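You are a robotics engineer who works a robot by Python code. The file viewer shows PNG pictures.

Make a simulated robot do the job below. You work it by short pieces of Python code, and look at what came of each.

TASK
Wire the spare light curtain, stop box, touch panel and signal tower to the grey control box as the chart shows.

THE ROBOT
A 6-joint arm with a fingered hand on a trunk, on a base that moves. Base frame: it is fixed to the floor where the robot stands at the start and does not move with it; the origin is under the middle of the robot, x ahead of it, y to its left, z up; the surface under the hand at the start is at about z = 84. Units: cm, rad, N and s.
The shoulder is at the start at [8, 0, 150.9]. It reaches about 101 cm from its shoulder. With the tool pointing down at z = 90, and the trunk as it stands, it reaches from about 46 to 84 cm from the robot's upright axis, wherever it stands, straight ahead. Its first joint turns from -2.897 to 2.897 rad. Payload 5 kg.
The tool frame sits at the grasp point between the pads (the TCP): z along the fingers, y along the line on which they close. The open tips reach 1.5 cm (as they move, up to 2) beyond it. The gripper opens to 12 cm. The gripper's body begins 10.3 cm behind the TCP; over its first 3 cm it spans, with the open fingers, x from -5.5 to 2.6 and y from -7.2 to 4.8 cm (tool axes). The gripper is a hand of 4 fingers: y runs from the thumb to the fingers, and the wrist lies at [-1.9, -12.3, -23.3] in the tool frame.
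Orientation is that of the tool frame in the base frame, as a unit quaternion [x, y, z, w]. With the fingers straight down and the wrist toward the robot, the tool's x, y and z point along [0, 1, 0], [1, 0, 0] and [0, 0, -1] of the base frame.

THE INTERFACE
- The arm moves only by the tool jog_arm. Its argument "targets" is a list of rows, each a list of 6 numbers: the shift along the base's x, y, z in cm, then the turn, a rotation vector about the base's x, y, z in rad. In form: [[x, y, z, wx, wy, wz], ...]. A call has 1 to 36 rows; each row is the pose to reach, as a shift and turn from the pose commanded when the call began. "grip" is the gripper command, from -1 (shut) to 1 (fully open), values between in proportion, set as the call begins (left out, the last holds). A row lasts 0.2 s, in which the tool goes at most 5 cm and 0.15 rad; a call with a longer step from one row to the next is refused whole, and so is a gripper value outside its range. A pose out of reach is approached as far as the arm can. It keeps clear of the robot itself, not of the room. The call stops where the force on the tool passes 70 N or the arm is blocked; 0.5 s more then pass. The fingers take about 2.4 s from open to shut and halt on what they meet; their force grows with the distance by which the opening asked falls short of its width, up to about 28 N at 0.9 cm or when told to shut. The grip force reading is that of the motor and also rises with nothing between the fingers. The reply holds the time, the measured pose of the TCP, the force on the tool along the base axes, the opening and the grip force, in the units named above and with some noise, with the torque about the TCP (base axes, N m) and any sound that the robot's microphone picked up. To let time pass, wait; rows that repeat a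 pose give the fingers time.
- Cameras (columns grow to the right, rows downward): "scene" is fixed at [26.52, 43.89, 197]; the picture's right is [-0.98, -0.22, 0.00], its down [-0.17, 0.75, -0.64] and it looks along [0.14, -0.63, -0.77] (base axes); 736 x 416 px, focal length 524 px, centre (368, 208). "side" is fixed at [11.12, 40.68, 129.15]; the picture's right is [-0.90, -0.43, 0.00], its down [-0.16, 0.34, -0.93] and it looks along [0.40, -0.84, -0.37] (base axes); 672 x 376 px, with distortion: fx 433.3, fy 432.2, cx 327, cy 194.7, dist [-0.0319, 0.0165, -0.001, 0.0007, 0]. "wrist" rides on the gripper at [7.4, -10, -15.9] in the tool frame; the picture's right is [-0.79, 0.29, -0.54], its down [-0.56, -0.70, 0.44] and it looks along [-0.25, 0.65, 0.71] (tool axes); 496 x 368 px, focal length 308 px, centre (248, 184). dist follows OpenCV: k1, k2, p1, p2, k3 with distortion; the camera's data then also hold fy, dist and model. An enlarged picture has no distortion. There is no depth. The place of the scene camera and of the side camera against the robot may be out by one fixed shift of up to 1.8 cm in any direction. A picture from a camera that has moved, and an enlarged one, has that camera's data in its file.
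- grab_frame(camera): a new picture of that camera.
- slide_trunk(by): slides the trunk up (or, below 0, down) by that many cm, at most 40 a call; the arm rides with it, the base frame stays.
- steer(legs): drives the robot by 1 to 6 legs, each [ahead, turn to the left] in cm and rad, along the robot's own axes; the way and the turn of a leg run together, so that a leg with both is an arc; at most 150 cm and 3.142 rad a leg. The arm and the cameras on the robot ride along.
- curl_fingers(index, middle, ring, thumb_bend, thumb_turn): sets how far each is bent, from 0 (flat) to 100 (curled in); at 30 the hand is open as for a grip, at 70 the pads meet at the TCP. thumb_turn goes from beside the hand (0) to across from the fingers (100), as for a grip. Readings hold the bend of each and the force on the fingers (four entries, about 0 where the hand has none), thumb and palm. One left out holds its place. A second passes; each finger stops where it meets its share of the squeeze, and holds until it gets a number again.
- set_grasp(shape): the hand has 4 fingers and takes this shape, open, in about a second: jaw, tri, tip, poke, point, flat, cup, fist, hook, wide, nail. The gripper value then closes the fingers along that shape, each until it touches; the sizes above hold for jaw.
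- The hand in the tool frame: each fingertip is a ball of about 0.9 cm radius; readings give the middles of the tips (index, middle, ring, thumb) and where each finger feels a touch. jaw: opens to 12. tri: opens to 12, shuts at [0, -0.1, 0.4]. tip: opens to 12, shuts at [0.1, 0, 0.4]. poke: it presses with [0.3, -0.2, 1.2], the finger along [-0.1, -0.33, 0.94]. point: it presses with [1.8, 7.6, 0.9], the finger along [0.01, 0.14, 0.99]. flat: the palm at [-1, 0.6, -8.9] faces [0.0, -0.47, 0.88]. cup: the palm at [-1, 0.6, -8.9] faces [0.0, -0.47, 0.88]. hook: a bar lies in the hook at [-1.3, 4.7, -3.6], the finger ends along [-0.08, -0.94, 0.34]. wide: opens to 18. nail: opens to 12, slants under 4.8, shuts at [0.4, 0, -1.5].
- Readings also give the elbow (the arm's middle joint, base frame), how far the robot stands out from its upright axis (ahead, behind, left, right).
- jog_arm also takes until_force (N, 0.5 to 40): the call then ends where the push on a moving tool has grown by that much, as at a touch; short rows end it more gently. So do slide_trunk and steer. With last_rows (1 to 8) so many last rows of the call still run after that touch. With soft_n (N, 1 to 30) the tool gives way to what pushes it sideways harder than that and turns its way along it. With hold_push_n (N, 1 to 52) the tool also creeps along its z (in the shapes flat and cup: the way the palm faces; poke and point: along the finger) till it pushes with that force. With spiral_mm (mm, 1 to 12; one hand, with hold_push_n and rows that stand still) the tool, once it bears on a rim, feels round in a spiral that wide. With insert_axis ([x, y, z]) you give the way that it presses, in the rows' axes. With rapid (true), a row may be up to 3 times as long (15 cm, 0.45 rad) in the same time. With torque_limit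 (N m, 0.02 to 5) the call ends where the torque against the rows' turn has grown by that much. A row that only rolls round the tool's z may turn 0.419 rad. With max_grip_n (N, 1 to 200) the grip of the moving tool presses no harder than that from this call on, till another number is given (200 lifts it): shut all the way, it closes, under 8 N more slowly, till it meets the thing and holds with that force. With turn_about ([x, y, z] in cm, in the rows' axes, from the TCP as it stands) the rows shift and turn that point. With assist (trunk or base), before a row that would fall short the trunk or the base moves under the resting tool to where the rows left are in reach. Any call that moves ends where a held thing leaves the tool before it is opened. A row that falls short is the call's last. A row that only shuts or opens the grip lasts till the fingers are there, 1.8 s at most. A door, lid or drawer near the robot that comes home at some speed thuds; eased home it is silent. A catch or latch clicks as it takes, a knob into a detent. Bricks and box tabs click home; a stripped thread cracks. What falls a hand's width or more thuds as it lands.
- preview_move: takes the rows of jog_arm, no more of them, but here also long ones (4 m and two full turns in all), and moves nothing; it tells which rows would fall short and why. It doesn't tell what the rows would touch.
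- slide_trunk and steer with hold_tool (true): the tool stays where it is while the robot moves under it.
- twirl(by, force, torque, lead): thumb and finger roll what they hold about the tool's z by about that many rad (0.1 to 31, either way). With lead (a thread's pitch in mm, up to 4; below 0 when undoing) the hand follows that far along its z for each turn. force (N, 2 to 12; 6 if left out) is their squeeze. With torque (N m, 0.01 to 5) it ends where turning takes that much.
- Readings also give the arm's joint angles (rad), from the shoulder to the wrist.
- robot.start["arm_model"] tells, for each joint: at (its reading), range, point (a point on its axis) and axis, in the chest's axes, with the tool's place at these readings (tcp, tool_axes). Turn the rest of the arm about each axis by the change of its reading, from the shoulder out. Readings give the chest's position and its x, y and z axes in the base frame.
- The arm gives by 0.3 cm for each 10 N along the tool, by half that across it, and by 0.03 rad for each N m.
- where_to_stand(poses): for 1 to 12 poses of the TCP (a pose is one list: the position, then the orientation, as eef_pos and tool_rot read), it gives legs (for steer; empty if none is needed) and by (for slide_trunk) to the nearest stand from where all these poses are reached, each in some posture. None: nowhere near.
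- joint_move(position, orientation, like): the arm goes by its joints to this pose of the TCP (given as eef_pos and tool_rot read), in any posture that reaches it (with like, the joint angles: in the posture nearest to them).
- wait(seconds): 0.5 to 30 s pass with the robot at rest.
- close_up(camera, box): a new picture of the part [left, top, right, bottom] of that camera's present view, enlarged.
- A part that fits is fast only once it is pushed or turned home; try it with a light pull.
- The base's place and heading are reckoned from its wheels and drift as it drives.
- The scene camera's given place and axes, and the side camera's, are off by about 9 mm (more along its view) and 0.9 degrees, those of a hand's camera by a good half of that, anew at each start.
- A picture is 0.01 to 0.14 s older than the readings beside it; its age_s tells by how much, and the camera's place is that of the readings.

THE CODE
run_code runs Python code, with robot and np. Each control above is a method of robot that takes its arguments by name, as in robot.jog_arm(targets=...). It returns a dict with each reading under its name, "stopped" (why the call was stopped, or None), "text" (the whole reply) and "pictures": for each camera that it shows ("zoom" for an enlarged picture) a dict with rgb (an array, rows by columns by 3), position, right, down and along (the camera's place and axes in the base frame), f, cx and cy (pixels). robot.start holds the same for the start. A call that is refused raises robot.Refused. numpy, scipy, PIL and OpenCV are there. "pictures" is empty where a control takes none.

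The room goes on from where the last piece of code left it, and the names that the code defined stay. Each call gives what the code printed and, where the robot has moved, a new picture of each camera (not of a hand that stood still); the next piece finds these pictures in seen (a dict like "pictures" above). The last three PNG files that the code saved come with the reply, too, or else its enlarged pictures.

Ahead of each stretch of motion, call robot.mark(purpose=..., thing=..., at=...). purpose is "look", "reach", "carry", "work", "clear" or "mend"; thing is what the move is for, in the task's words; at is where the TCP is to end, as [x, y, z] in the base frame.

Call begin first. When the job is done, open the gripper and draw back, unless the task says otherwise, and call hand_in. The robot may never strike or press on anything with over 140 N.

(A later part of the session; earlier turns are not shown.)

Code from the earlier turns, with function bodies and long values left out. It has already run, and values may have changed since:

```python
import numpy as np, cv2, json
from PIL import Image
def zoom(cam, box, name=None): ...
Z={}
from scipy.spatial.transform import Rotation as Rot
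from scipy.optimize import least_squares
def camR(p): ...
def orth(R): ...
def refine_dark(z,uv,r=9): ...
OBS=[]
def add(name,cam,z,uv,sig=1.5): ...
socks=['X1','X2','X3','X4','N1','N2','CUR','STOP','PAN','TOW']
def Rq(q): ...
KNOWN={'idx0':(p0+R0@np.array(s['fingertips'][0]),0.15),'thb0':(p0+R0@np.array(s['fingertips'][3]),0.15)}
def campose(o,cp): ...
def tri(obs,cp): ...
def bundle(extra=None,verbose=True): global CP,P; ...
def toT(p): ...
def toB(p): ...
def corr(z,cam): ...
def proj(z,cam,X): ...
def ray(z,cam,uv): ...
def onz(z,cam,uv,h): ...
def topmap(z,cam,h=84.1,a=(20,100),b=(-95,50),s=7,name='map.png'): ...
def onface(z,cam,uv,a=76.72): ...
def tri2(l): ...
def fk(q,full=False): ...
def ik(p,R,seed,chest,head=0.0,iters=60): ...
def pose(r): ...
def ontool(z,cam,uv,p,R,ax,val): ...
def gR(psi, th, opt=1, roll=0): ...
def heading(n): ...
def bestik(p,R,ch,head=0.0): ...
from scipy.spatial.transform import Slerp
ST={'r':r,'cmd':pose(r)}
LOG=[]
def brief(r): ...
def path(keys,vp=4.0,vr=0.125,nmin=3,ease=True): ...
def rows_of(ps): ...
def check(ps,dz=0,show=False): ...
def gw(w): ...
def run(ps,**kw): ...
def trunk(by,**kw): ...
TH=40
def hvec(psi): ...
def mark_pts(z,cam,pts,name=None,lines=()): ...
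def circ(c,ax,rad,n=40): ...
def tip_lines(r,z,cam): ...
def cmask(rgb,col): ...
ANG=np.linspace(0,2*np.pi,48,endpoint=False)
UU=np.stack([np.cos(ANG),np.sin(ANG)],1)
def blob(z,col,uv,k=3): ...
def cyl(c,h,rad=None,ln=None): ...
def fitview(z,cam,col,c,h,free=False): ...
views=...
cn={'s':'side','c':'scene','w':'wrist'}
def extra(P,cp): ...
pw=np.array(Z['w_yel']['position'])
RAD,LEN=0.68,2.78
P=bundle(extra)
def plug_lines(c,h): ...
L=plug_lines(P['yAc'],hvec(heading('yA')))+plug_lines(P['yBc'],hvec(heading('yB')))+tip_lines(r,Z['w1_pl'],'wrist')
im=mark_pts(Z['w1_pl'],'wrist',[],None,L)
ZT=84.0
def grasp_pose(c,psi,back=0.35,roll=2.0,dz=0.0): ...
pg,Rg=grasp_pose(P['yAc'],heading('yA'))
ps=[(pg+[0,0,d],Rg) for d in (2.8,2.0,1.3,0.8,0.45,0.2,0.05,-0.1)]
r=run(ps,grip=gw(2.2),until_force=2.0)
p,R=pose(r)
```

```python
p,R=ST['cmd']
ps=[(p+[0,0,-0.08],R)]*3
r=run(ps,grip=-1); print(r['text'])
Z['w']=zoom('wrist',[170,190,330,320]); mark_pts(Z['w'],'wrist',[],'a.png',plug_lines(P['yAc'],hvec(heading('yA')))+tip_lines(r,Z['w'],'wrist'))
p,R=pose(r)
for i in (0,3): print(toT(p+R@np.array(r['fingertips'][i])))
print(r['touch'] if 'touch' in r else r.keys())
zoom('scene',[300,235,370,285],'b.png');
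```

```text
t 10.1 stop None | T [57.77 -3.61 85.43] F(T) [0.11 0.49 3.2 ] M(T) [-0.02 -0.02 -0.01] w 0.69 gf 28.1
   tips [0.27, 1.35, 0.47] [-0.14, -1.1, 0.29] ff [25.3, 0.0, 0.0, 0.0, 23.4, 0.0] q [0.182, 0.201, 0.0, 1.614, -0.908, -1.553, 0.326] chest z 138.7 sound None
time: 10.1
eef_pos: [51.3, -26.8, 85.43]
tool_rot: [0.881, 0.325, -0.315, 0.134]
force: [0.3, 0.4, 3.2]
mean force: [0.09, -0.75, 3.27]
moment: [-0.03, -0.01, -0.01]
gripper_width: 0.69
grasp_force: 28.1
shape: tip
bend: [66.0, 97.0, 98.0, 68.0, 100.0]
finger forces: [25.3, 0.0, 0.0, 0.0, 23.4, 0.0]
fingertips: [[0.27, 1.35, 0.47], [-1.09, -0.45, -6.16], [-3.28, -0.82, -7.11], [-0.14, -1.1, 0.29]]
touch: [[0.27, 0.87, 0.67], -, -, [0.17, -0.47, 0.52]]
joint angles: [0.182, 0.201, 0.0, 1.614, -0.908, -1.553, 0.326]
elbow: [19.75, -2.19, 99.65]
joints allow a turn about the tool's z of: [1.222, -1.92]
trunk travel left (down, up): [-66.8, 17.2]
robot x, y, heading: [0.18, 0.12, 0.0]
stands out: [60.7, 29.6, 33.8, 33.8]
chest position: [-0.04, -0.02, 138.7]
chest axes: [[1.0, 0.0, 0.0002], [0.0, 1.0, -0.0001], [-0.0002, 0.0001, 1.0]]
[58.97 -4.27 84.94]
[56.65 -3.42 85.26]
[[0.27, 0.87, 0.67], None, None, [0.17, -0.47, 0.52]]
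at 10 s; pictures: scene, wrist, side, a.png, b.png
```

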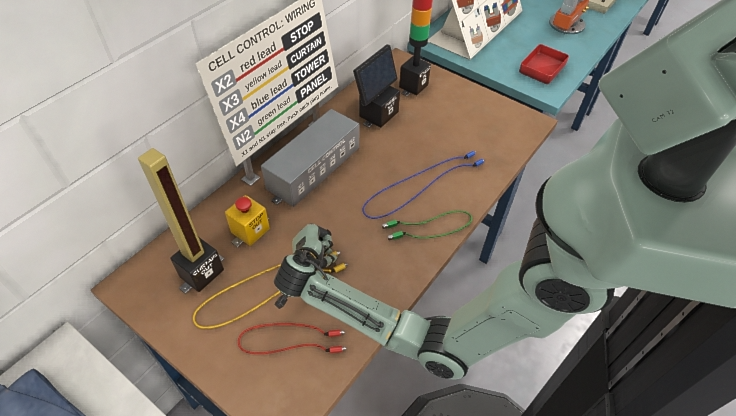

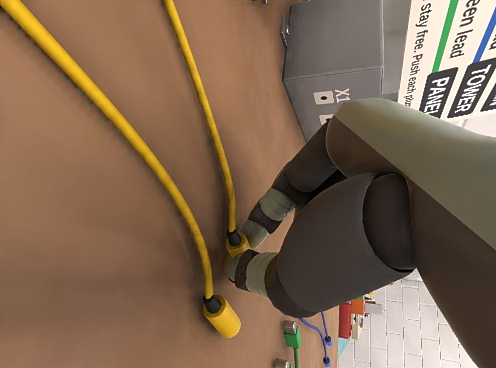

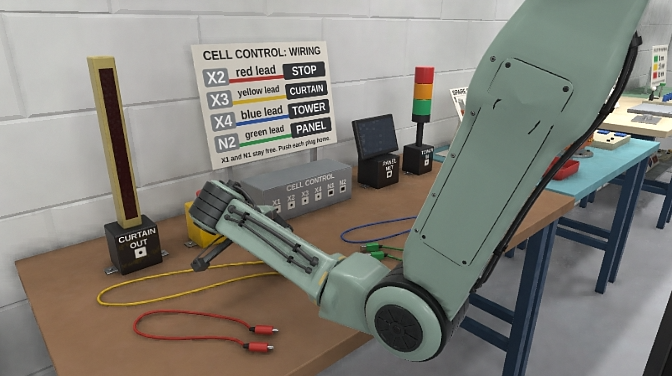

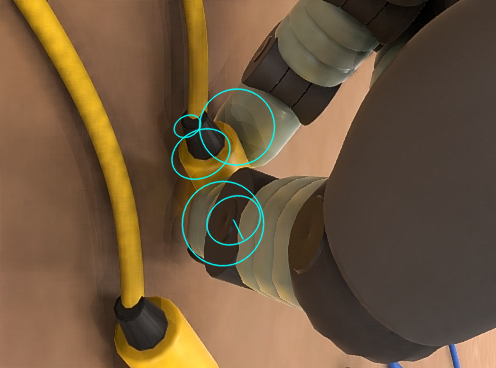

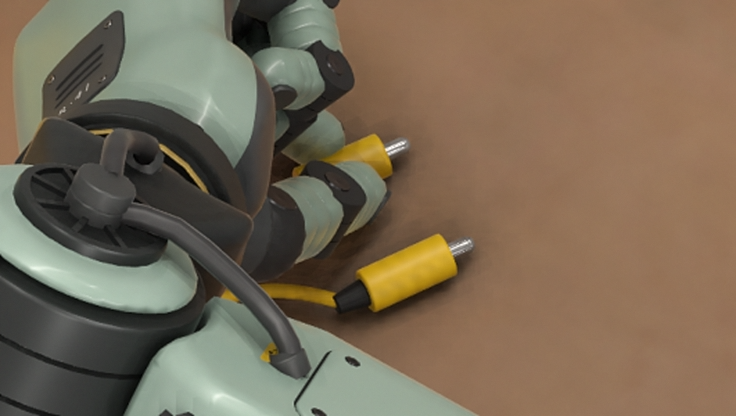

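```python
zc=zoom('scene',[300,235,370,285])
p,R=pose(r)
print('pin tip on z',toT(onz(zc,'scene',(409,143),84.75)),'was',toT(P['yAc']+2.35*hvec(heading('yA'))))
tc=(np.array(r['touch'][0])+np.array(r['touch'][3]))/2
HP={'c':R.T@(P['yAc']+[0,0,0.1]-p),'h':R.T@hvec(heading('yA'))}
print(HP,tc)
A_=toB([1,0,0])
def ins_pose(sock,gap,roll=2.0,opt=-1,th=None,front=1.39):
    # pose that has the plug body's front 'gap' before the socket plate, plug axis along the socket's
    R=gR(0,th or TH,opt,roll); hw=R@HP['h']; ax=np.cross(hw,A_)
    R=Rot.from_rotvec(ax/max(np.linalg.norm(ax),1e-9)*np.arcsin(np.linalg.norm(ax))).as_matrix()@R
    return sock-(gap+front)*A_-R@HP['c'],R
pi,Ri=ins_pose(P['CUR'],3.5)
p0,R0=ST['cmd']; sl=Slerp([0,1],Rot.from_matrix([R0,Ri]))
robot.mark(purpose='carry',thing='yellow lead',at=ins_pose(P['CUR'],0)[0].tolist())
keys=[(p0+[0,0,3.0],sl(0.02).as_matrix()),(toB([59.5,5,91.5]),sl(0.4).as_matrix()),(toB([65,17,89.8]),sl(0.9).as_matrix()),(pi,Ri)]
ps=path(keys,vp=3.0)
w=check(ps,show=True)
if w<0.3:
    r=run(ps); print(r['touch'])
    p,R=pose(r); c=p+R@HP['c']; hh=R@HP['h']
    Z['w']=zoom('wrist',[170,170,330,300]); mark_pts(Z['w'],'wrist',[P['CUR']],'a.png',plug_lines(c,hh))
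    u=proj(robot.start['pictures']['side'],'side',c)[0]; Z['s']=zoom('side',[u[0]-45,u[1]-30,u[0]+45,u[1]+21]); mark_pts(Z['s'],'side',[P['CUR']],'b.png',plug_lines(c,hh))
    u=proj(robot.start['pictures']['scene'],'scene',c)[0]; Z['c']=zoom('scene',[u[0]-45,u[1]-30,u[0]+45,u[1]+21]); mark_pts(Z['c'],'scene',[P['CUR']],'c.png',plug_lines(c,hh))
```

```text
pin tip on z [56.74 -6.34 84.75] was [56.5  -6.37 84.68]
{'c': array([-0.11, -0.01,  0.94]), 'h': array([-0.77,  0.  ,  0.64])} [0.22 0.2  0.59]
[57.65 -3.75 86.5 ] [ 0.19  0.2   0.    1.66 -0.9  -1.57  0.29] 0.0
[57.65 -3.75 88.55] [ 0.19  0.19  0.    1.73 -0.89 -1.58  0.22] 0.0
[57.73 -3.32 89.43] [ 0.19  0.15  0.    1.81 -0.84 -1.52  0.12] 0.0
[57.92 -2.25 90.15] [ 0.18  0.11  0.    1.87 -0.79 -1.47  0.02] 0.0
[58.21 -0.74 90.71] [ 0.17  0.09  0.    1.93 -0.74 -1.41 -0.07] 0.0
[58.56  1.01 91.11] [ 0.16  0.06  0.    1.97 -0.67 -1.36 -0.15] 0.0
[58.96  2.82 91.37] [ 0.15  0.04  0.    2.   -0.6  -1.31 -0.24] 0.0
[59.36  4.49 91.49] [ 0.15  0.03  0.    2.02 -0.52 -1.26 -0.34] 0.0
[59.76  5.92 91.49] [ 0.16  0.01  0.    2.04 -0.43 -1.21 -0.45] 0.0
[60.16  7.37 91.41] [ 0.18  0.    0.    2.05 -0.32 -1.16 -0.57] 0.0
[60.61  8.86 91.29] [ 0.2  -0.    0.    2.05 -0.2  -1.13 -0.69] 0.0
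[61.11 10.36 91.11] [ 0.22 -0.    0.    2.04 -0.08 -1.1  -0.83] 0.0
[61.69 11.85 90.89] [ 0.24  0.01  0.    2.02  0.05 -1.09 -0.97] 0.0
[62.38 13.3  90.64] [ 0.27  0.03  0.    1.99  0.18 -1.1  -1.12] 0.0
[63.19 14.71 90.35] [ 0.29  0.06  0.    1.94  0.3  -1.11 -1.26] 0.0
[64.14 16.04 90.05] [ 0.31  0.1   0.    1.89  0.42 -1.14 -1.41] 0.0
[65.45 17.36 89.69] [ 0.33  0.15  0.    1.81  0.53 -1.18 -1.54] 0.0
[68.   18.51 89.13] [ 0.34  0.23  0.    1.69  0.61 -1.19 -1.65] 0.0
[69.99 19.19 88.72] [ 0.35  0.29  0.    1.58  0.66 -1.2  -1.73] 0.0
[70.92 19.51 88.53] [ 0.35  0.32  0.    1.53  0.68 -1.2  -1.77] 0.0
rows 20 ik worst 0.0 q end [ 0.35  0.32  0.    1.53  0.68 -1.2  -1.77] min [ 0.15 -0.    0.    1.53 -0.9  -1.58 -1.77] max [ 0.35  0.32  0.    2.05  0.68 -1.09  0.29]
t 12.3 stop stopped in row 9: the held thing left the tool; the commanded pose is now the measured one | T [59.01  3.01 91.21] F(T) [ 0.77 -0.75 -1.1 ] M(T) [0.01 0.02 0.  ] w 0.03 gf 18.1
   tips [0.21, 0.94, 0.59] [0.02, -0.79, 0.4] ff [0.0, 0.1, 0.0, 0.0, 0.1, 0.0] q [0.141, 0.038, 0.0, 1.991, -0.614, -1.299, -0.23] chest z 138.88 sound None
Traceback (most recent call last):
  File "code21", line 21, in <module>
    r=run(ps); print(r['touch'])
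                     ~^^^^^^^^^
KeyError: 'touch'
at 12 s; pictures: scene, wrist, side, 049_zoom.png
```

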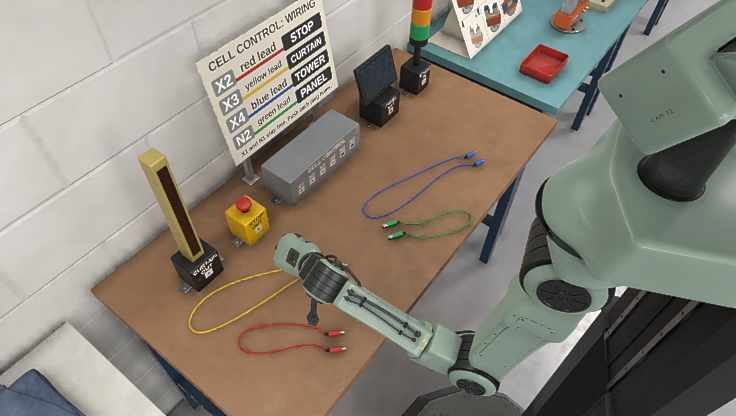

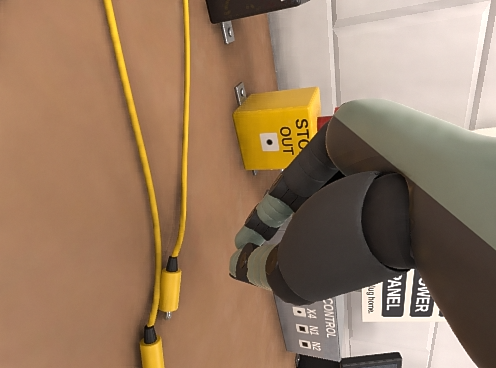

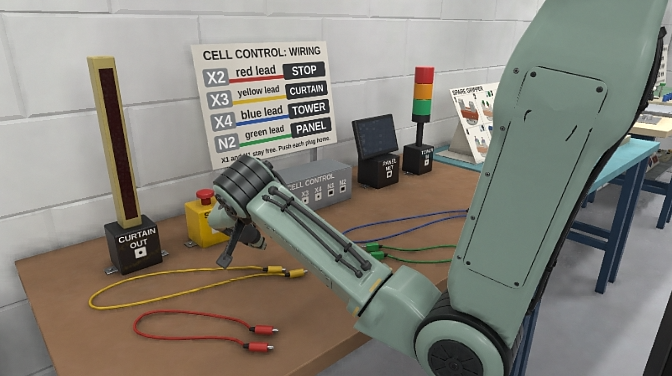

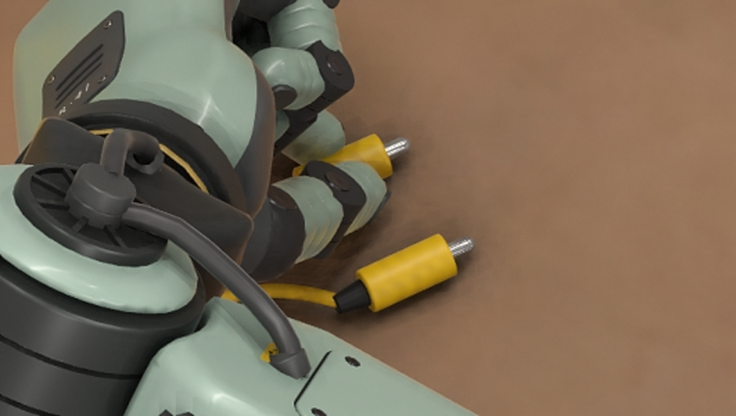

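```python
r=ST['r']; print(r['text'])
Z['w']=zoom('wrist',[205,205,305,300]); im=mark_pts(Z['w'],'wrist',[],None,tip_lines(r,Z['w'],'wrist')); Image.fromarray(np.hstack([Z['w']['rgb'],im])).save('a.png')
Z['s']=zoom('side',[215,215,327,290]); mark_pts(Z['s'],'side',[],'b.png',tip_lines(r,Z['s'],'side'))
Z['w2']=zoom('wrist',[100,240,230,368],'c.png')
```

```text
time: 12.3
eef_pos: [55.13, -21.26, 91.21]
tool_rot: [0.733, 0.587, -0.256, 0.23]
force: [0.4, -1.0, -1.1]
moment: [0.02, 0.01, 0.0]
gripper_width: 0.03
grasp_force: 18.1
shape: tip
bend: [67.0, 93.0, 95.0, 70.0, 100.0]
finger forces: [0.0, 0.1, 0.0, 0.0, 0.1, 0.0]
fingertips: [[0.21, 0.94, 0.59], [-1.22, -0.58, -5.6], [-3.27, -0.76, -6.56], [0.02, -0.79, 0.4]]
joint angles: [0.141, 0.038, 0.0, 1.991, -0.614, -1.299, -0.23]
elbow: [13.57, -0.69, 98.12]
joints allow a turn about the tool's z of: [1.745, -1.396]
trunk travel left (down, up): [-66.8, 17.2]
robot x, y, heading: [0.18, 0.12, 0.0]
stands out: [61.5, 29.6, 33.8, 33.8]
chest position: [0.13, -0.15, 138.88]
chest axes: [[1.0, 0.0, -0.0006], [0.0, 1.0, 0.0003], [0.0006, -0.0003, 1.0]]
stopped in row 9: the held thing left the tool; the commanded pose is now the measured one
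at 12 s; pictures: a.png, b.png, c.png
```

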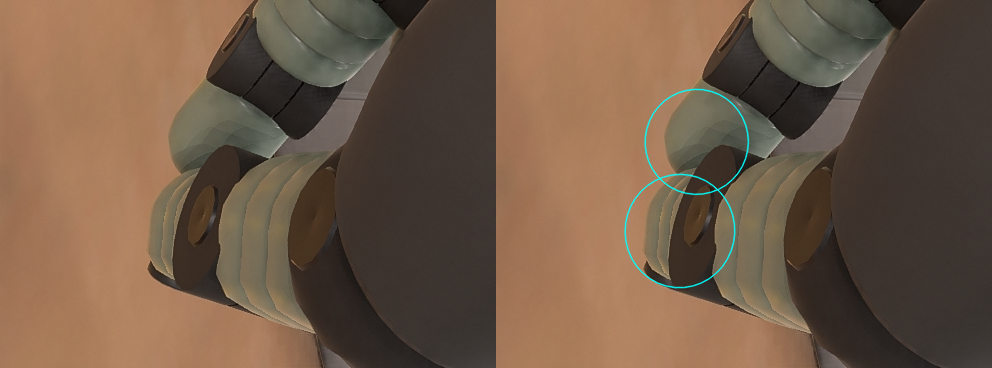

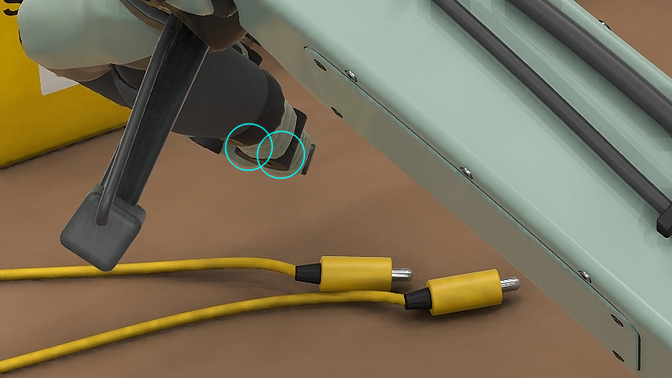

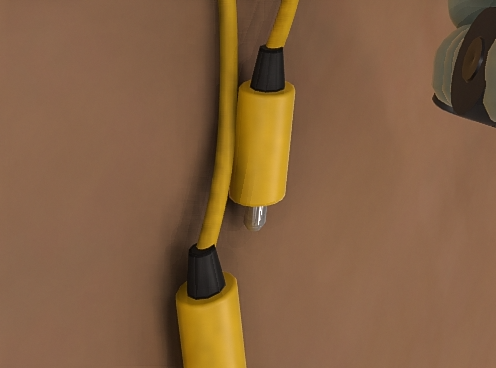

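```python
XA,e=tri2([(Z['s'],'side',(356,274)),(Z['w2'],'wrist',(262,146))]); print(toT(XA),e)
XAt,e=tri2([(Z['s'],'side',(412,274)),(Z['w2'],'wrist',(256,229))]); print(toT(XAt),e)
XAb,e=tri2([(Z['s'],'side',(296,272)),(Z['w2'],'wrist',(272,49))]); print(toT(XAb),e)
d=toT(XAt-XAb); print(np.degrees(np.arctan2(d[1],d[0])))
Z['w3']=zoom('wrist',[220,80,330,170],'b.png')
Z['w4']=zoom('wrist',[260,280,360,368],'c.png')
robot.mark(purpose='mend',thing='yellow lead',at=(XA+[0,0,0.5]).tolist())
r=robot.set_grasp(shape='nail'); ST['r']=r; print(r['text'])
Z['s']=zoom('side',[215,215,327,290]); mark_pts(Z['s'],'side',[],'a.png',tip_lines(r,Z['s'],'side'))
```

```text
[57.62 -0.15 84.91] [2.9, 4.5]
[56.57 -2.15 84.59] [2.9, 4.6]
[59.26  1.63 84.93] [2.2, 3.5]
-125.4074198554066
time: 13.2
eef_pos: [55.15, -21.31, 91.24]
tool_rot: [0.734, 0.586, -0.257, 0.23]
force: [-0.3, -0.6, 0.1]
moment: [0.01, 0.03, 0.05]
gripper_width: 11.23
grasp_force: 0.0
shape: nail
bend: [31.0, 93.0, 95.0, 33.0, 98.0]
finger forces: [0.0, 0.0, 0.0, 0.0, 0.1, 0.1]
fingertips: [[0.02, 6.61, 0.35], [-1.1, -0.53, -5.59], [-3.25, -0.75, -6.55], [-0.03, -6.43, 0.39]]
joint angles: [0.143, 0.04, 0.0, 1.988, -0.616, -1.299, -0.229]
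elbow: [13.33, -0.96, 98.48]
trunk travel left (down, up): [-66.8, 17.2]
robot x, y, heading: [0.18, 0.12, 0.0]
stands out: [62.9, 29.6, 33.8, 33.8]
chest position: [-0.03, 0.01, 138.86]
chest axes: [[1.0, 0.0, -0.0001], [0.0, 1.0, 0.0], [0.0001, 0.0, 1.0]]
at 13 s; pictures: scene, wrist, side, b.png, c.png, a.png
```

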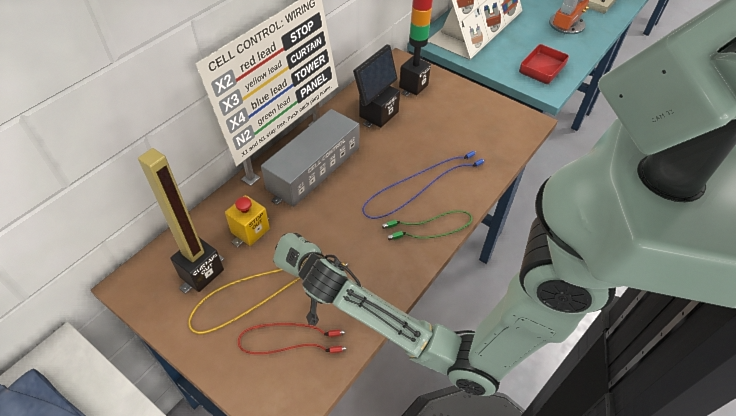

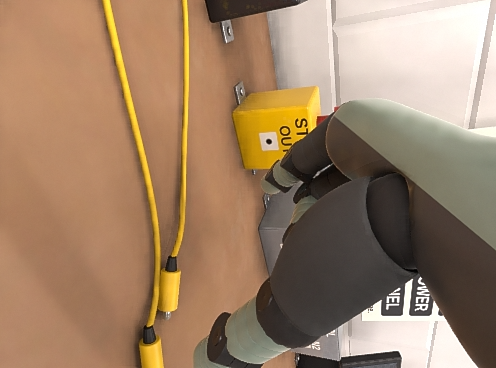

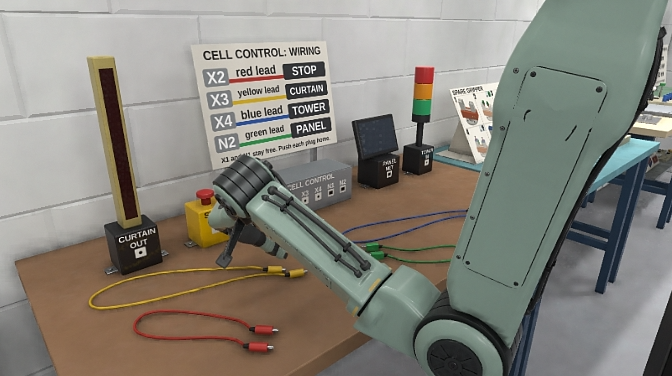

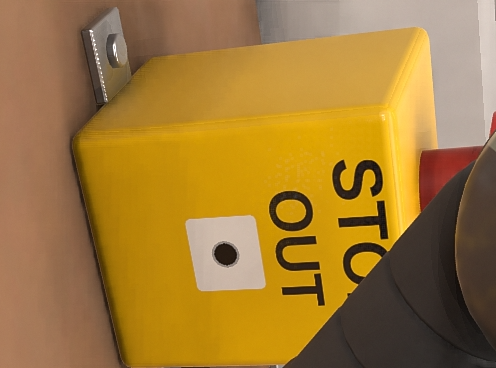

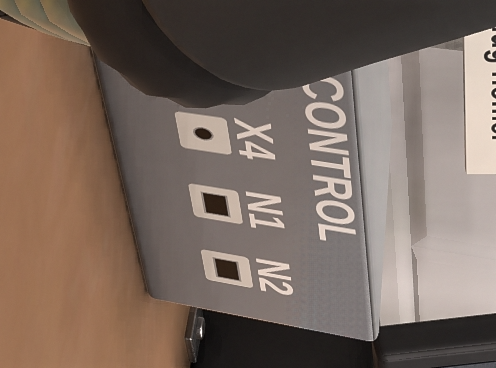

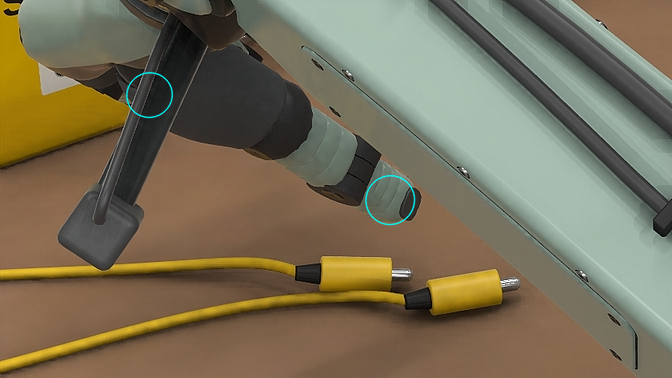

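```python
for k,d in dict(w3=dict(STOP=(226,254)),w4=dict(X4=(202,133),N1=(215,204),N2=(227,269))).items():
    for n,uv in d.items():
        u2=refine_dark(Z[k],uv,r=18); print(n,u2,proj(Z[k],'wrist',P[n])); add(n,'wrist',Z[k],u2,1.5)
hA=hvec(-125)
for v,cam in (('s','side'),('w2','wrist')):
    uv,x,e=fitview(Z[v],cam,'y',XA,hA,True); print(uv,x,e)
add('yA2c','side',Z['s'],(356,274),1.0); add('yA2c','wrist',Z['w2'],(262.5,145),3)
add('yA2t','side',Z['s'],(411,274),1.5); add('yA2t','wrist',Z['w2'],(256,229),3)
add('yA2b','side',Z['s'],(296,272),1.5); add('yA2b','wrist',Z['w2'],(272,49),3)
P=bundle(extra)
for n in socks+['yAc','yA2c','yA2t','yA2b']: print(n,toT(P[n]))
for uv in [(250,306),(290,300),(330,297),(370,296),(400,298)]: print('cord',toT(onz(Z['s'],'side',uv,84.25)))
for uv in [(228,20),(228,100),(222,180),(210,240)]: print('cord w',toT(onz(Z['w2'],'wrist',uv,84.25)))
for uv in [(296,272),(356,274),(411,274),(405,301),(465,292),(519,284)]: print('plug',toT(onz(Z['s'],'side',uv,84.68)))
```

```text
STOP (np.float64(225.66326530612244), np.float64(254.34438775510205)) [[216.79 260.87]]
X4 (np.float64(203.28571428571428), np.float64(133.70714285714286)) [[194.08 136.38]]
N1 (np.float64(215.72790697674418), np.float64(204.5046511627907)) [[206.53 207.04]]
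N2 (np.float64(227.06692913385825), np.float64(269.3635170603674)) [[217.98 271.35]]
[204.29 323.12] [-6.12  2.09  1.47 15.57] 22.45406919263102
[229.49 124.21] [-0.72 -0.53  0.71  5.76] 9.848416125307077
scene [-1.   -0.51 -1.11] [-1.22  0.53 -0.95]
side [-1.25 -1.44 -0.91] [0.47 0.82 0.28]
wrist [ 0.19 -0.43 -0.41] [-0.04 -0.48  0.19]
cost 23.209073592714937 99
X1 [ 76.66 -13.82  88.07]
X2 [ 76.64 -18.33  88.06]
X3 [ 76.62 -22.84  88.08]
X4 [ 76.59 -27.34  88.08]
N1 [ 76.56 -31.86  88.08]
N2 [ 76.55 -36.36  88.07]
CUR [76.91 19.88 88.08]
STOP [76.81  2.9  88.08]
PAN [ 76.41 -56.07  88.07]
TOW [ 76.29 -75.07  88.07]
yAc [57.63 -3.8  84.86]
yA2c [57.19  0.72 85.44]
yA2t [56.14 -1.21 85.16]
yA2b [58.6   2.62 85.66]
cord [59.62  4.22 84.25]
cord [58.94  2.78 84.25]
cord [58.06  1.45 84.25]
cord [57.05  0.2  84.25]
cord [56.13 -0.61 84.25]
cord w [59.04  3.03 84.25]
cord w [57.93  1.31 84.25]
cord w [56.67 -0.22 84.25]
cord w [55.56 -1.09 84.25]
plug [59.96  1.78 84.68]
plug [58.22  0.04 84.68]
plug [56.73 -1.63 84.68]
plug [55.25 -0.23 84.68]
plug [54.2  -2.43 84.68]
plug [53.23 -4.42 84.68]
at 13 s; pictures: none, as the robot has not moved
```

```python
L=[]
for i in range(8):
    g=robot.grab_frame(camera='wrist'); w=g['pictures']['wrist']
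    L.append(np.r_[w['position'],w['right'],w['along']])
    if i==0: print(g.keys()); print(g['text'])
np.set_printoptions(precision=4)
print(np.array(L))
for k in ['w2','w3','w4']: print(k,Z[k]['position'],Z[k]['right'],Z[k]['along'])
for rr in [robot.start]+LOG:
    if 'wrist' in rr['pictures']:
        w=rr['pictures']['wrist']; p,R=pose(rr); print(R.T@(w['position']-p),R.T@w['right'],R.T@w['along'])
np.set_printoptions(precision=2)
```

```text
dict_keys(['stopped', 'text', 'taken', 'pictures'])
taken
[[48.43   -3.62   98.2     0.1955 -0.299   0.934   0.5159 -0.7787 -0.3572]
 [48.43   -3.62   98.2     0.1955 -0.2989  0.934   0.5159 -0.7787 -0.3571]
 [48.43   -3.62   98.2     0.1955 -0.2989  0.934   0.5159 -0.7787 -0.3571]
 [48.43   -3.62   98.2     0.1955 -0.2989  0.934   0.5159 -0.7787 -0.3571]
 [48.43   -3.62   98.2     0.1955 -0.2989  0.934   0.5159 -0.7787 -0.3571]
 [48.43   -3.62   98.2     0.1955 -0.2989  0.934   0.5159 -0.7787 -0.3571]
 [48.43   -3.62   98.2     0.1955 -0.2989  0.934   0.5159 -0.7787 -0.3571]
 [48.43   -3.62   98.2     0.1955 -0.2989  0.934   0.5159 -0.7787 -0.3571]]
w2 [48.45 -3.59 98.44] [ 0.1974 -0.2979  0.934 ] [ 0.5183 -0.777  -0.3574]
w3 [48.45 -3.59 98.44] [ 0.1974 -0.2979  0.934 ] [ 0.5183 -0.777  -0.3574]
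w4 [48.45 -3.59 98.44] [ 0.1974 -0.2979  0.934 ] [ 0.5183 -0.777  -0.3574]
[  7.28  -9.93 -16.09] [-0.7906  0.2868 -0.541 ] [-0.2524  0.6522  0.7147]
at 15 s; pictures: none, as the robot has not moved
```

```python
np.set_printoptions(precision=4)
print(len(LOG))
for z,rr in [(Z['w_box'],robot.start),(Z['w1_pl'],LOG[1]),(Z['w2'],LOG[4]),(w,ST['r']),(seen['wrist'],ST['r'])]:
    p,R=pose(rr); print(R.T@(z['position']-p),R.T@z['right'],R.T@z['along'],rr['eef_pos'],rr['tool_rot'])
for rr in LOG+[ST['r']]:
    T=fk(np.array(rr['joint angles'])); print(np.array(rr['eef_pos'])-T[:3,3],rr['chest position'])
np.set_printoptions(precision=2)
Z['s']=zoom('side',[245,250,315,290],'a.png')
Z['w5']=zoom('wrist',[120,250,220,368],'b.png')
```

```text
5
[  7.28  -9.93 -16.09] [-0.7906  0.2868 -0.541 ] [-0.2524  0.6522  0.7147] [13.59, -58.0, 110.15] [0.707, 0.707, 0.0, 0.0]
[  7.4144 -10.0583 -15.9343] [-0.7897  0.2889 -0.5411] [-0.2512  0.6526  0.7149] [51.29, -27.31, 88.69] [0.88, 0.329, -0.321, 0.121]
[  7.2542  -9.8959 -16.0802] [-0.7882  0.2884 -0.5437] [-0.2531  0.6533  0.7136] [55.13, -21.26, 91.21] [0.733, 0.587, -0.256, 0.23]
[-53.7851 -42.9265  -2.3748] [-0.8834  0.4647  0.0612] [0.3934 0.664  0.6358] [55.15, -21.31, 91.24] [0.734, 0.586, -0.257, 0.23]
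[  7.4002  -9.9898 -15.8652] [-0.7894  0.2873 -0.5423] [-0.2525  0.6535  0.7136] [55.15, -21.31, 91.24] [0.734, 0.586, -0.257, 0.23]
[  0.1352   0.0268 138.7622] [-0.02, -0.04, 138.71]
[ -0.0146  -0.1103 138.853 ] [0.0, -0.05, 138.7]
[ -0.1509  -0.0624 138.8837] [-0.03, -0.03, 138.7]
[ -0.0694   0.0577 138.7765] [-0.04, -0.02, 138.7]
[ -0.0453  -0.0715 138.7519] [0.13, -0.15, 138.88]
[ -0.0397   0.0216 138.7912] [-0.03, 0.01, 138.86]
at 18 s; pictures: a.png, b.png
```

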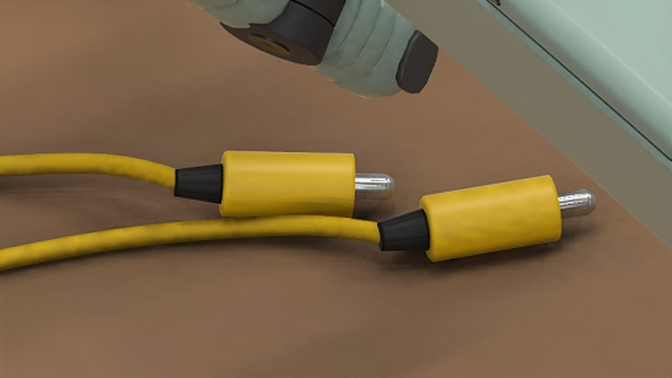

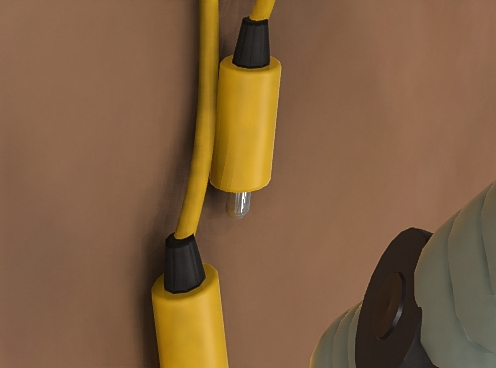

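```python
MP=np.array([7.4,-10,-15.9]); _r=np.array([-0.7897,0.2875,-0.542]); _a=np.array([-0.2523,0.653,0.714])
MR=orth(np.stack([_r,np.cross(_a,_r),_a],1))
def fixw(z,rr):
    p,R=pose(rr); z['position']=p+R@MP; M=R@MR; z['right'],z['down'],z['along']=M[:,0],M[:,1],M[:,2]; return z
for zk,rr in [('w_box',robot.start),('w1_pl',LOG[1]),('w2',LOG[4])]:
    old=np.array(Z[zk]['position']); p,R=pose(rr)
    for o in OBS:
        if o['cam']=='wrist' and np.linalg.norm(o['pos']-old)<0.02: o['pos']=p+R@MP; o['R']=R@MR; o['sig']=max(o['sig'],0.0015)
    for k in Z:
        if k[0]=='w' and np.linalg.norm(np.array(Z[k]['position'])-old)<0.02: fixw(Z[k],rr)
def zoom(cam, box, name=None):
    z=dict(robot.close_up(camera=cam, box=list(map(float,box)))['pictures']['zoom'])
    if cam=='wrist': fixw(z,ST['r'])
    if name: Image.fromarray(z['rgb']).save(name)
    return z
fixw(Z['w5'],ST['r'])
OBS[:]=[o for o in OBS if not o['name'].startswith('yA2') and o['name']!='idx1']
add('yA2c','side',Z['s'],(288,185),1.5); add('yA2c','wrist',Z['w5'],(245.5,124),3)
add('yA2t','side',Z['s'],(394,186),2); add('yA2t','wrist',Z['w5'],(238,215),3)
add('yA2b','side',Z['s'],(176,182),2); add('yA2b','wrist',Z['w5'],(256,21),3)
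def extra(P,cp):
    r=[]
    zs=[P[n][2] for n in socks]
    r+=[(z-np.mean(zs))/0.02 for z in zs]
    zs=[P[n+'c'][2] for n in list(views)+['yA2']]
    r+=[(z-np.mean(zs))/0.02 for z in zs]
    r+=[(np.mean(zs)-84.7)/0.07]
    return np.array(r)
P=bundle(extra)
for n in socks+['yAc','yBc','yA2c','yA2t','yA2b']: print(n,toT(P[n]))
for zk in ['w1_pl']:
    im=mark_pts(Z[zk],'wrist',[],'a.png',plug_lines(P['yAc'],hvec(heading('yA')))+plug_lines(P['yBc'],hvec(heading('yB')))+tip_lines(LOG[1],Z[zk],'wrist'))
print(heading('yA2'))
mark_pts(Z['w5'],'wrist',[],'b.png',plug_lines(P['yA2c'],hvec(heading('yA2')))+plug_lines(P['yBc'],hvec(heading('yB')))+tip_lines(ST['r'],Z['w5'],'wrist'))
mark_pts(Z['s'],'side',[],'c.png',plug_lines(P['yA2c'],hvec(heading('yA2')))+plug_lines(P['yBc'],hvec(heading('yB')))+tip_lines(ST['r'],Z['s'],'side'));
```

```text
scene [ 0.26 -0.11 -0.48] [-1.03  0.17 -1.25]
side [-0.06 -1.07 -0.54] [0.6  0.38 0.15]
wrist [-0.1   0.12 -0.08] [ 0.22 -0.   -0.05]
cost 11.04438063349086 98
X1 [ 76.4  -14.14  87.95]
X2 [ 76.41 -18.62  87.94]
X3 [ 76.42 -23.11  87.94]
X4 [ 76.44 -27.6   87.94]
N1 [ 76.45 -32.1   87.94]
N2 [ 76.47 -36.6   87.94]
CUR [76.31 19.53 87.94]
STOP [76.36  2.58 87.94]
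PAN [ 76.51 -56.31  87.94]
TOW [ 76.57 -75.31  87.94]
yAc [57.34 -4.28 84.67]
yBc [53.64 -2.69 84.67]
yA2c [57.58 -0.24 84.68]
yA2t [56.31 -2.09 84.51]
yA2b [58.67  1.91 85.12]
-120.54875280221262
at 18 s; pictures: a.png, b.png, c.png
```

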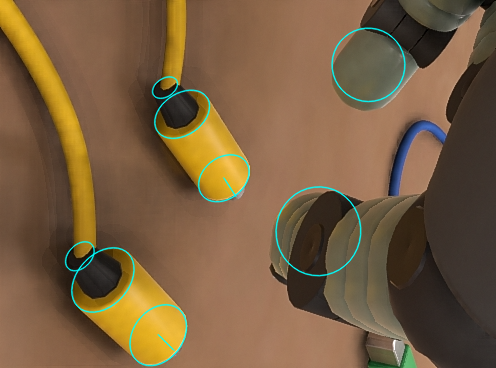

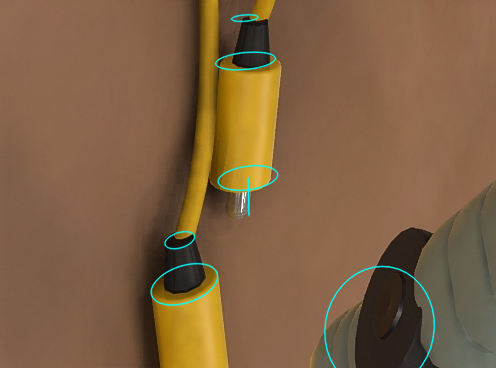

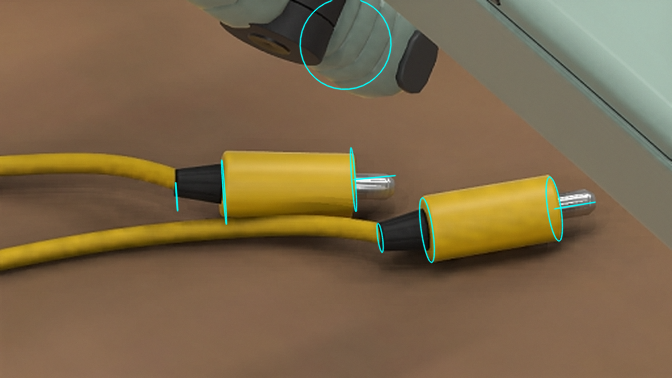

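```python
TH=42
def grasp_pose(c,psi,back=0.6,roll=0.0,hb=1.35,B=(0.35,0,-0.9),opt=-1,th=None):
    h=hvec(psi); R=gR(psi,TH if th is None else th,opt,roll); ball=np.array(c)-back*h; ball[2]=ZT+hb
    return ball-R@np.array(B),R
pg,Rg=grasp_pose(P['yBc'],heading('yB'))
ST['cmd']=pose(ST['r'])
robot.mark(purpose='reach',thing='yellow lead',at=pg.tolist())
ps=path([(pg+[0,0,2.5],Rg)],vp=2.0,nmin=8)
if check(ps)<0.3:
    r=run(ps,grip=gw(2.4)); print(r['text'])
    Z['w']=zoom('wrist',[170,190,330,320]); im=mark_pts(Z['w'],'wrist',[],None,plug_lines(P['yBc'],hvec(heading('yB')))+tip_lines(r,Z['w'],'wrist')); Image.fromarray(np.hstack([Z['w']['rgb'],im])).save('a.png')
    def zat(cam,X,w=40,name=None):
        z0=robot.start['pictures'][cam]; u=proj(z0,cam,X)[0]; return zoom(cam,[u[0]-w,u[1]-w*0.56,u[0]+w,u[1]+w*0.56],name)
    Z['c']=zat('scene',pose(r)[0],40); mark_pts(Z['c'],'scene',[],'b.png',tip_lines(r,Z['c'],'scene'))
    Z['s']=zat('side',pose(r)[0],45); mark_pts(Z['s'],'side',[],'c.png',tip_lines(r,Z['s'],'side'))
```

```text
rows 8 ik worst 0.0 q end [ 0.14  0.12  0.    1.77 -0.92 -1.64  0.24] min [ 0.12  0.04  0.    1.77 -0.92 -1.64 -0.19] max [ 0.14  0.12  0.    1.98 -0.64 -1.32  0.24]
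t 19.8 stop None | T [53.54 -2.92 87.46] F(T) [ 0.45 -0.02  0.  ] M(T) [-0.01 -0.    0.03] w 2.73 gf 0.0
   tips [0.38, 2.06, -1.54] [0.34, -2.45, -1.7] ff [0.0, 0.0, 0.0, 0.1, 0.1, 0.1] q [0.138, 0.12, 0.0, 1.778, -0.923, -1.639, 0.237] chest z 138.86 sound None
time: 19.8
eef_pos: [47.72, -24.45, 87.46]
tool_rot: [0.87, 0.339, -0.333, 0.133]
force: [0.4, -0.2, 0.0]
moment: [-0.01, 0.0, 0.03]
gripper_width: 2.73
grasp_force: 0.0
shape: nail
bend: [72.0, 93.0, 95.0, 48.0, 100.0]
finger forces: [0.0, 0.0, 0.0, 0.1, 0.1, 0.1]
fingertips: [[0.38, 2.06, -1.54], [-1.1, -0.53, -5.59], [-3.25, -0.75, -6.55], [0.34, -2.45, -1.7]]
joint angles: [0.138, 0.12, 0.0, 1.778, -0.923, -1.639, 0.237]
elbow: [16.61, -1.25, 99.1]
joints allow a turn about the tool's z of: [1.047, -1.396]
trunk travel left (down, up): [-66.8, 17.2]
robot x, y, heading: [0.18, 0.12, 0.0]
stands out: [57.2, 29.6, 33.8, 33.8]
chest position: [-0.04, 0.0, 138.86]
chest axes: [[1.0, 0.0, 0.0], [0.0, 1.0, 0.0], [0.0, 0.0, 1.0]]
at 20 s; pictures: scene, wrist, side, a.png, b.png, c.png
```

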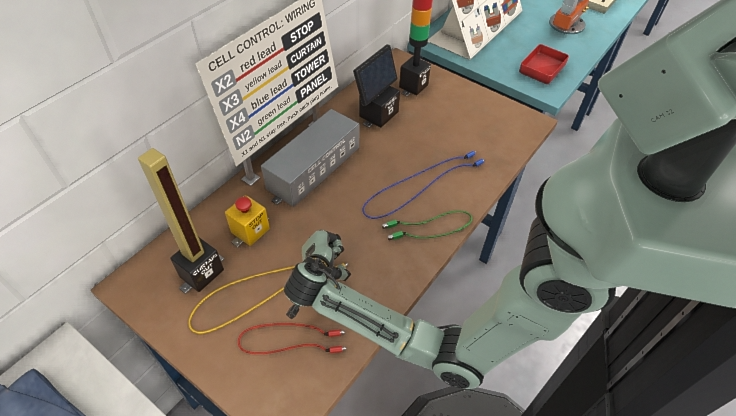

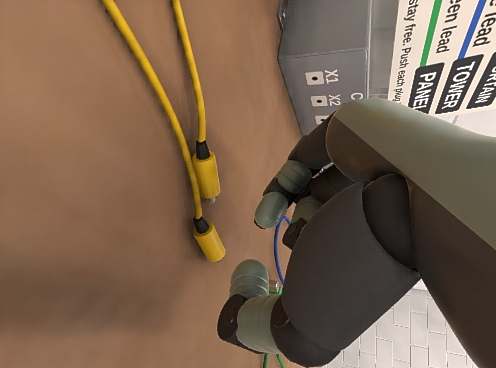

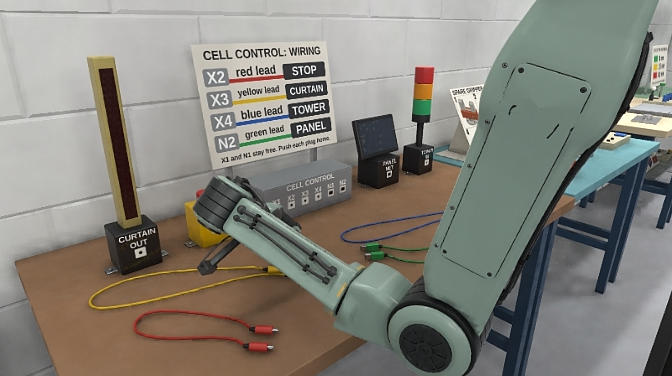

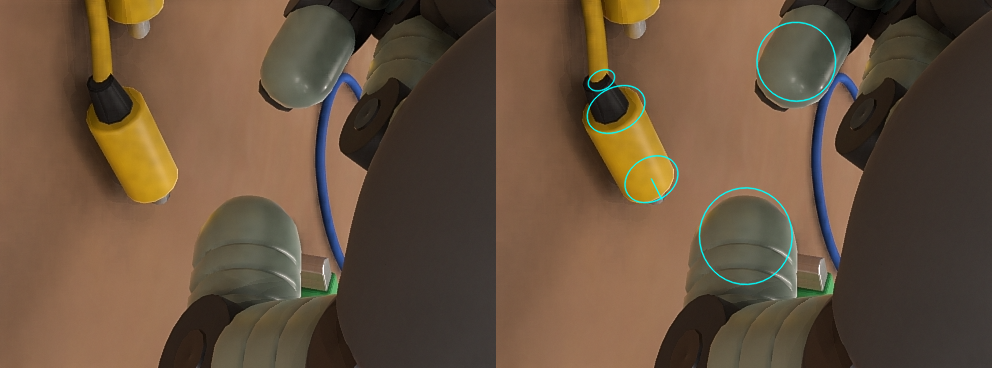

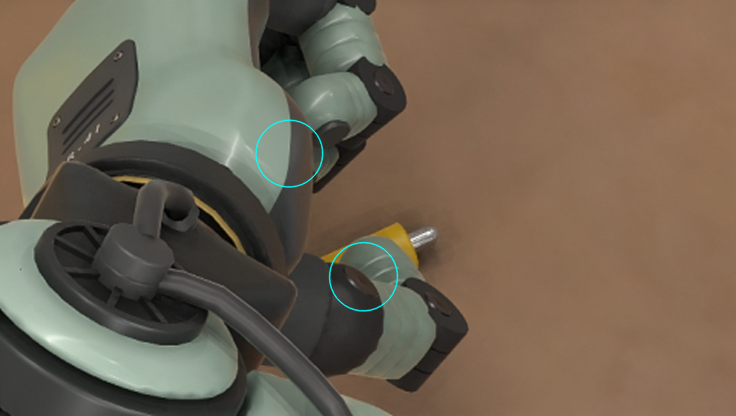

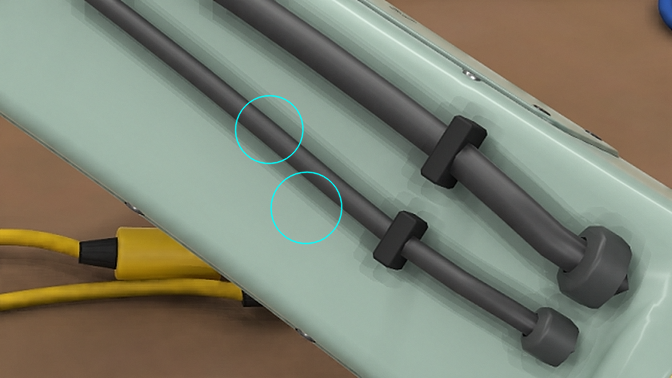

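```python
r=ST['r']; p,R=pose(r)
Z['c']=zat('scene',p+[2,0,4],45,'a.png')
Z['w']=zoom('wrist',[200,140,360,368],'b.png')
Z['wi']=zoom('wrist',[235,150,335,250],'c.png')
for k in ['c','w','wi']: print(k,Z[k]['f'],Z[k]['cx'],Z[k]['cy'])
cam='scene'
for i in range(4): print(i,proj(Z['c'],cam,p+R@np.array(r['fingertips'][i])))
o,_=corr(Z['c'],'scene'); d=R.T@(p-o); print('view dir in tool',d/np.linalg.norm(d))
```

```text
c 4285.1 662.4 -142.0
w 496.9 196.4 71.0
wi 1132.9 111.8 125.1
0 [[366.03 246.39]]
1 [[352.13 257.93]]
2 [[382.29 209.23]]
3 [[431.97 355.83]]
view dir in tool [0.39 0.49 0.78]
at 20 s; pictures: a.png, b.png, c.png
```

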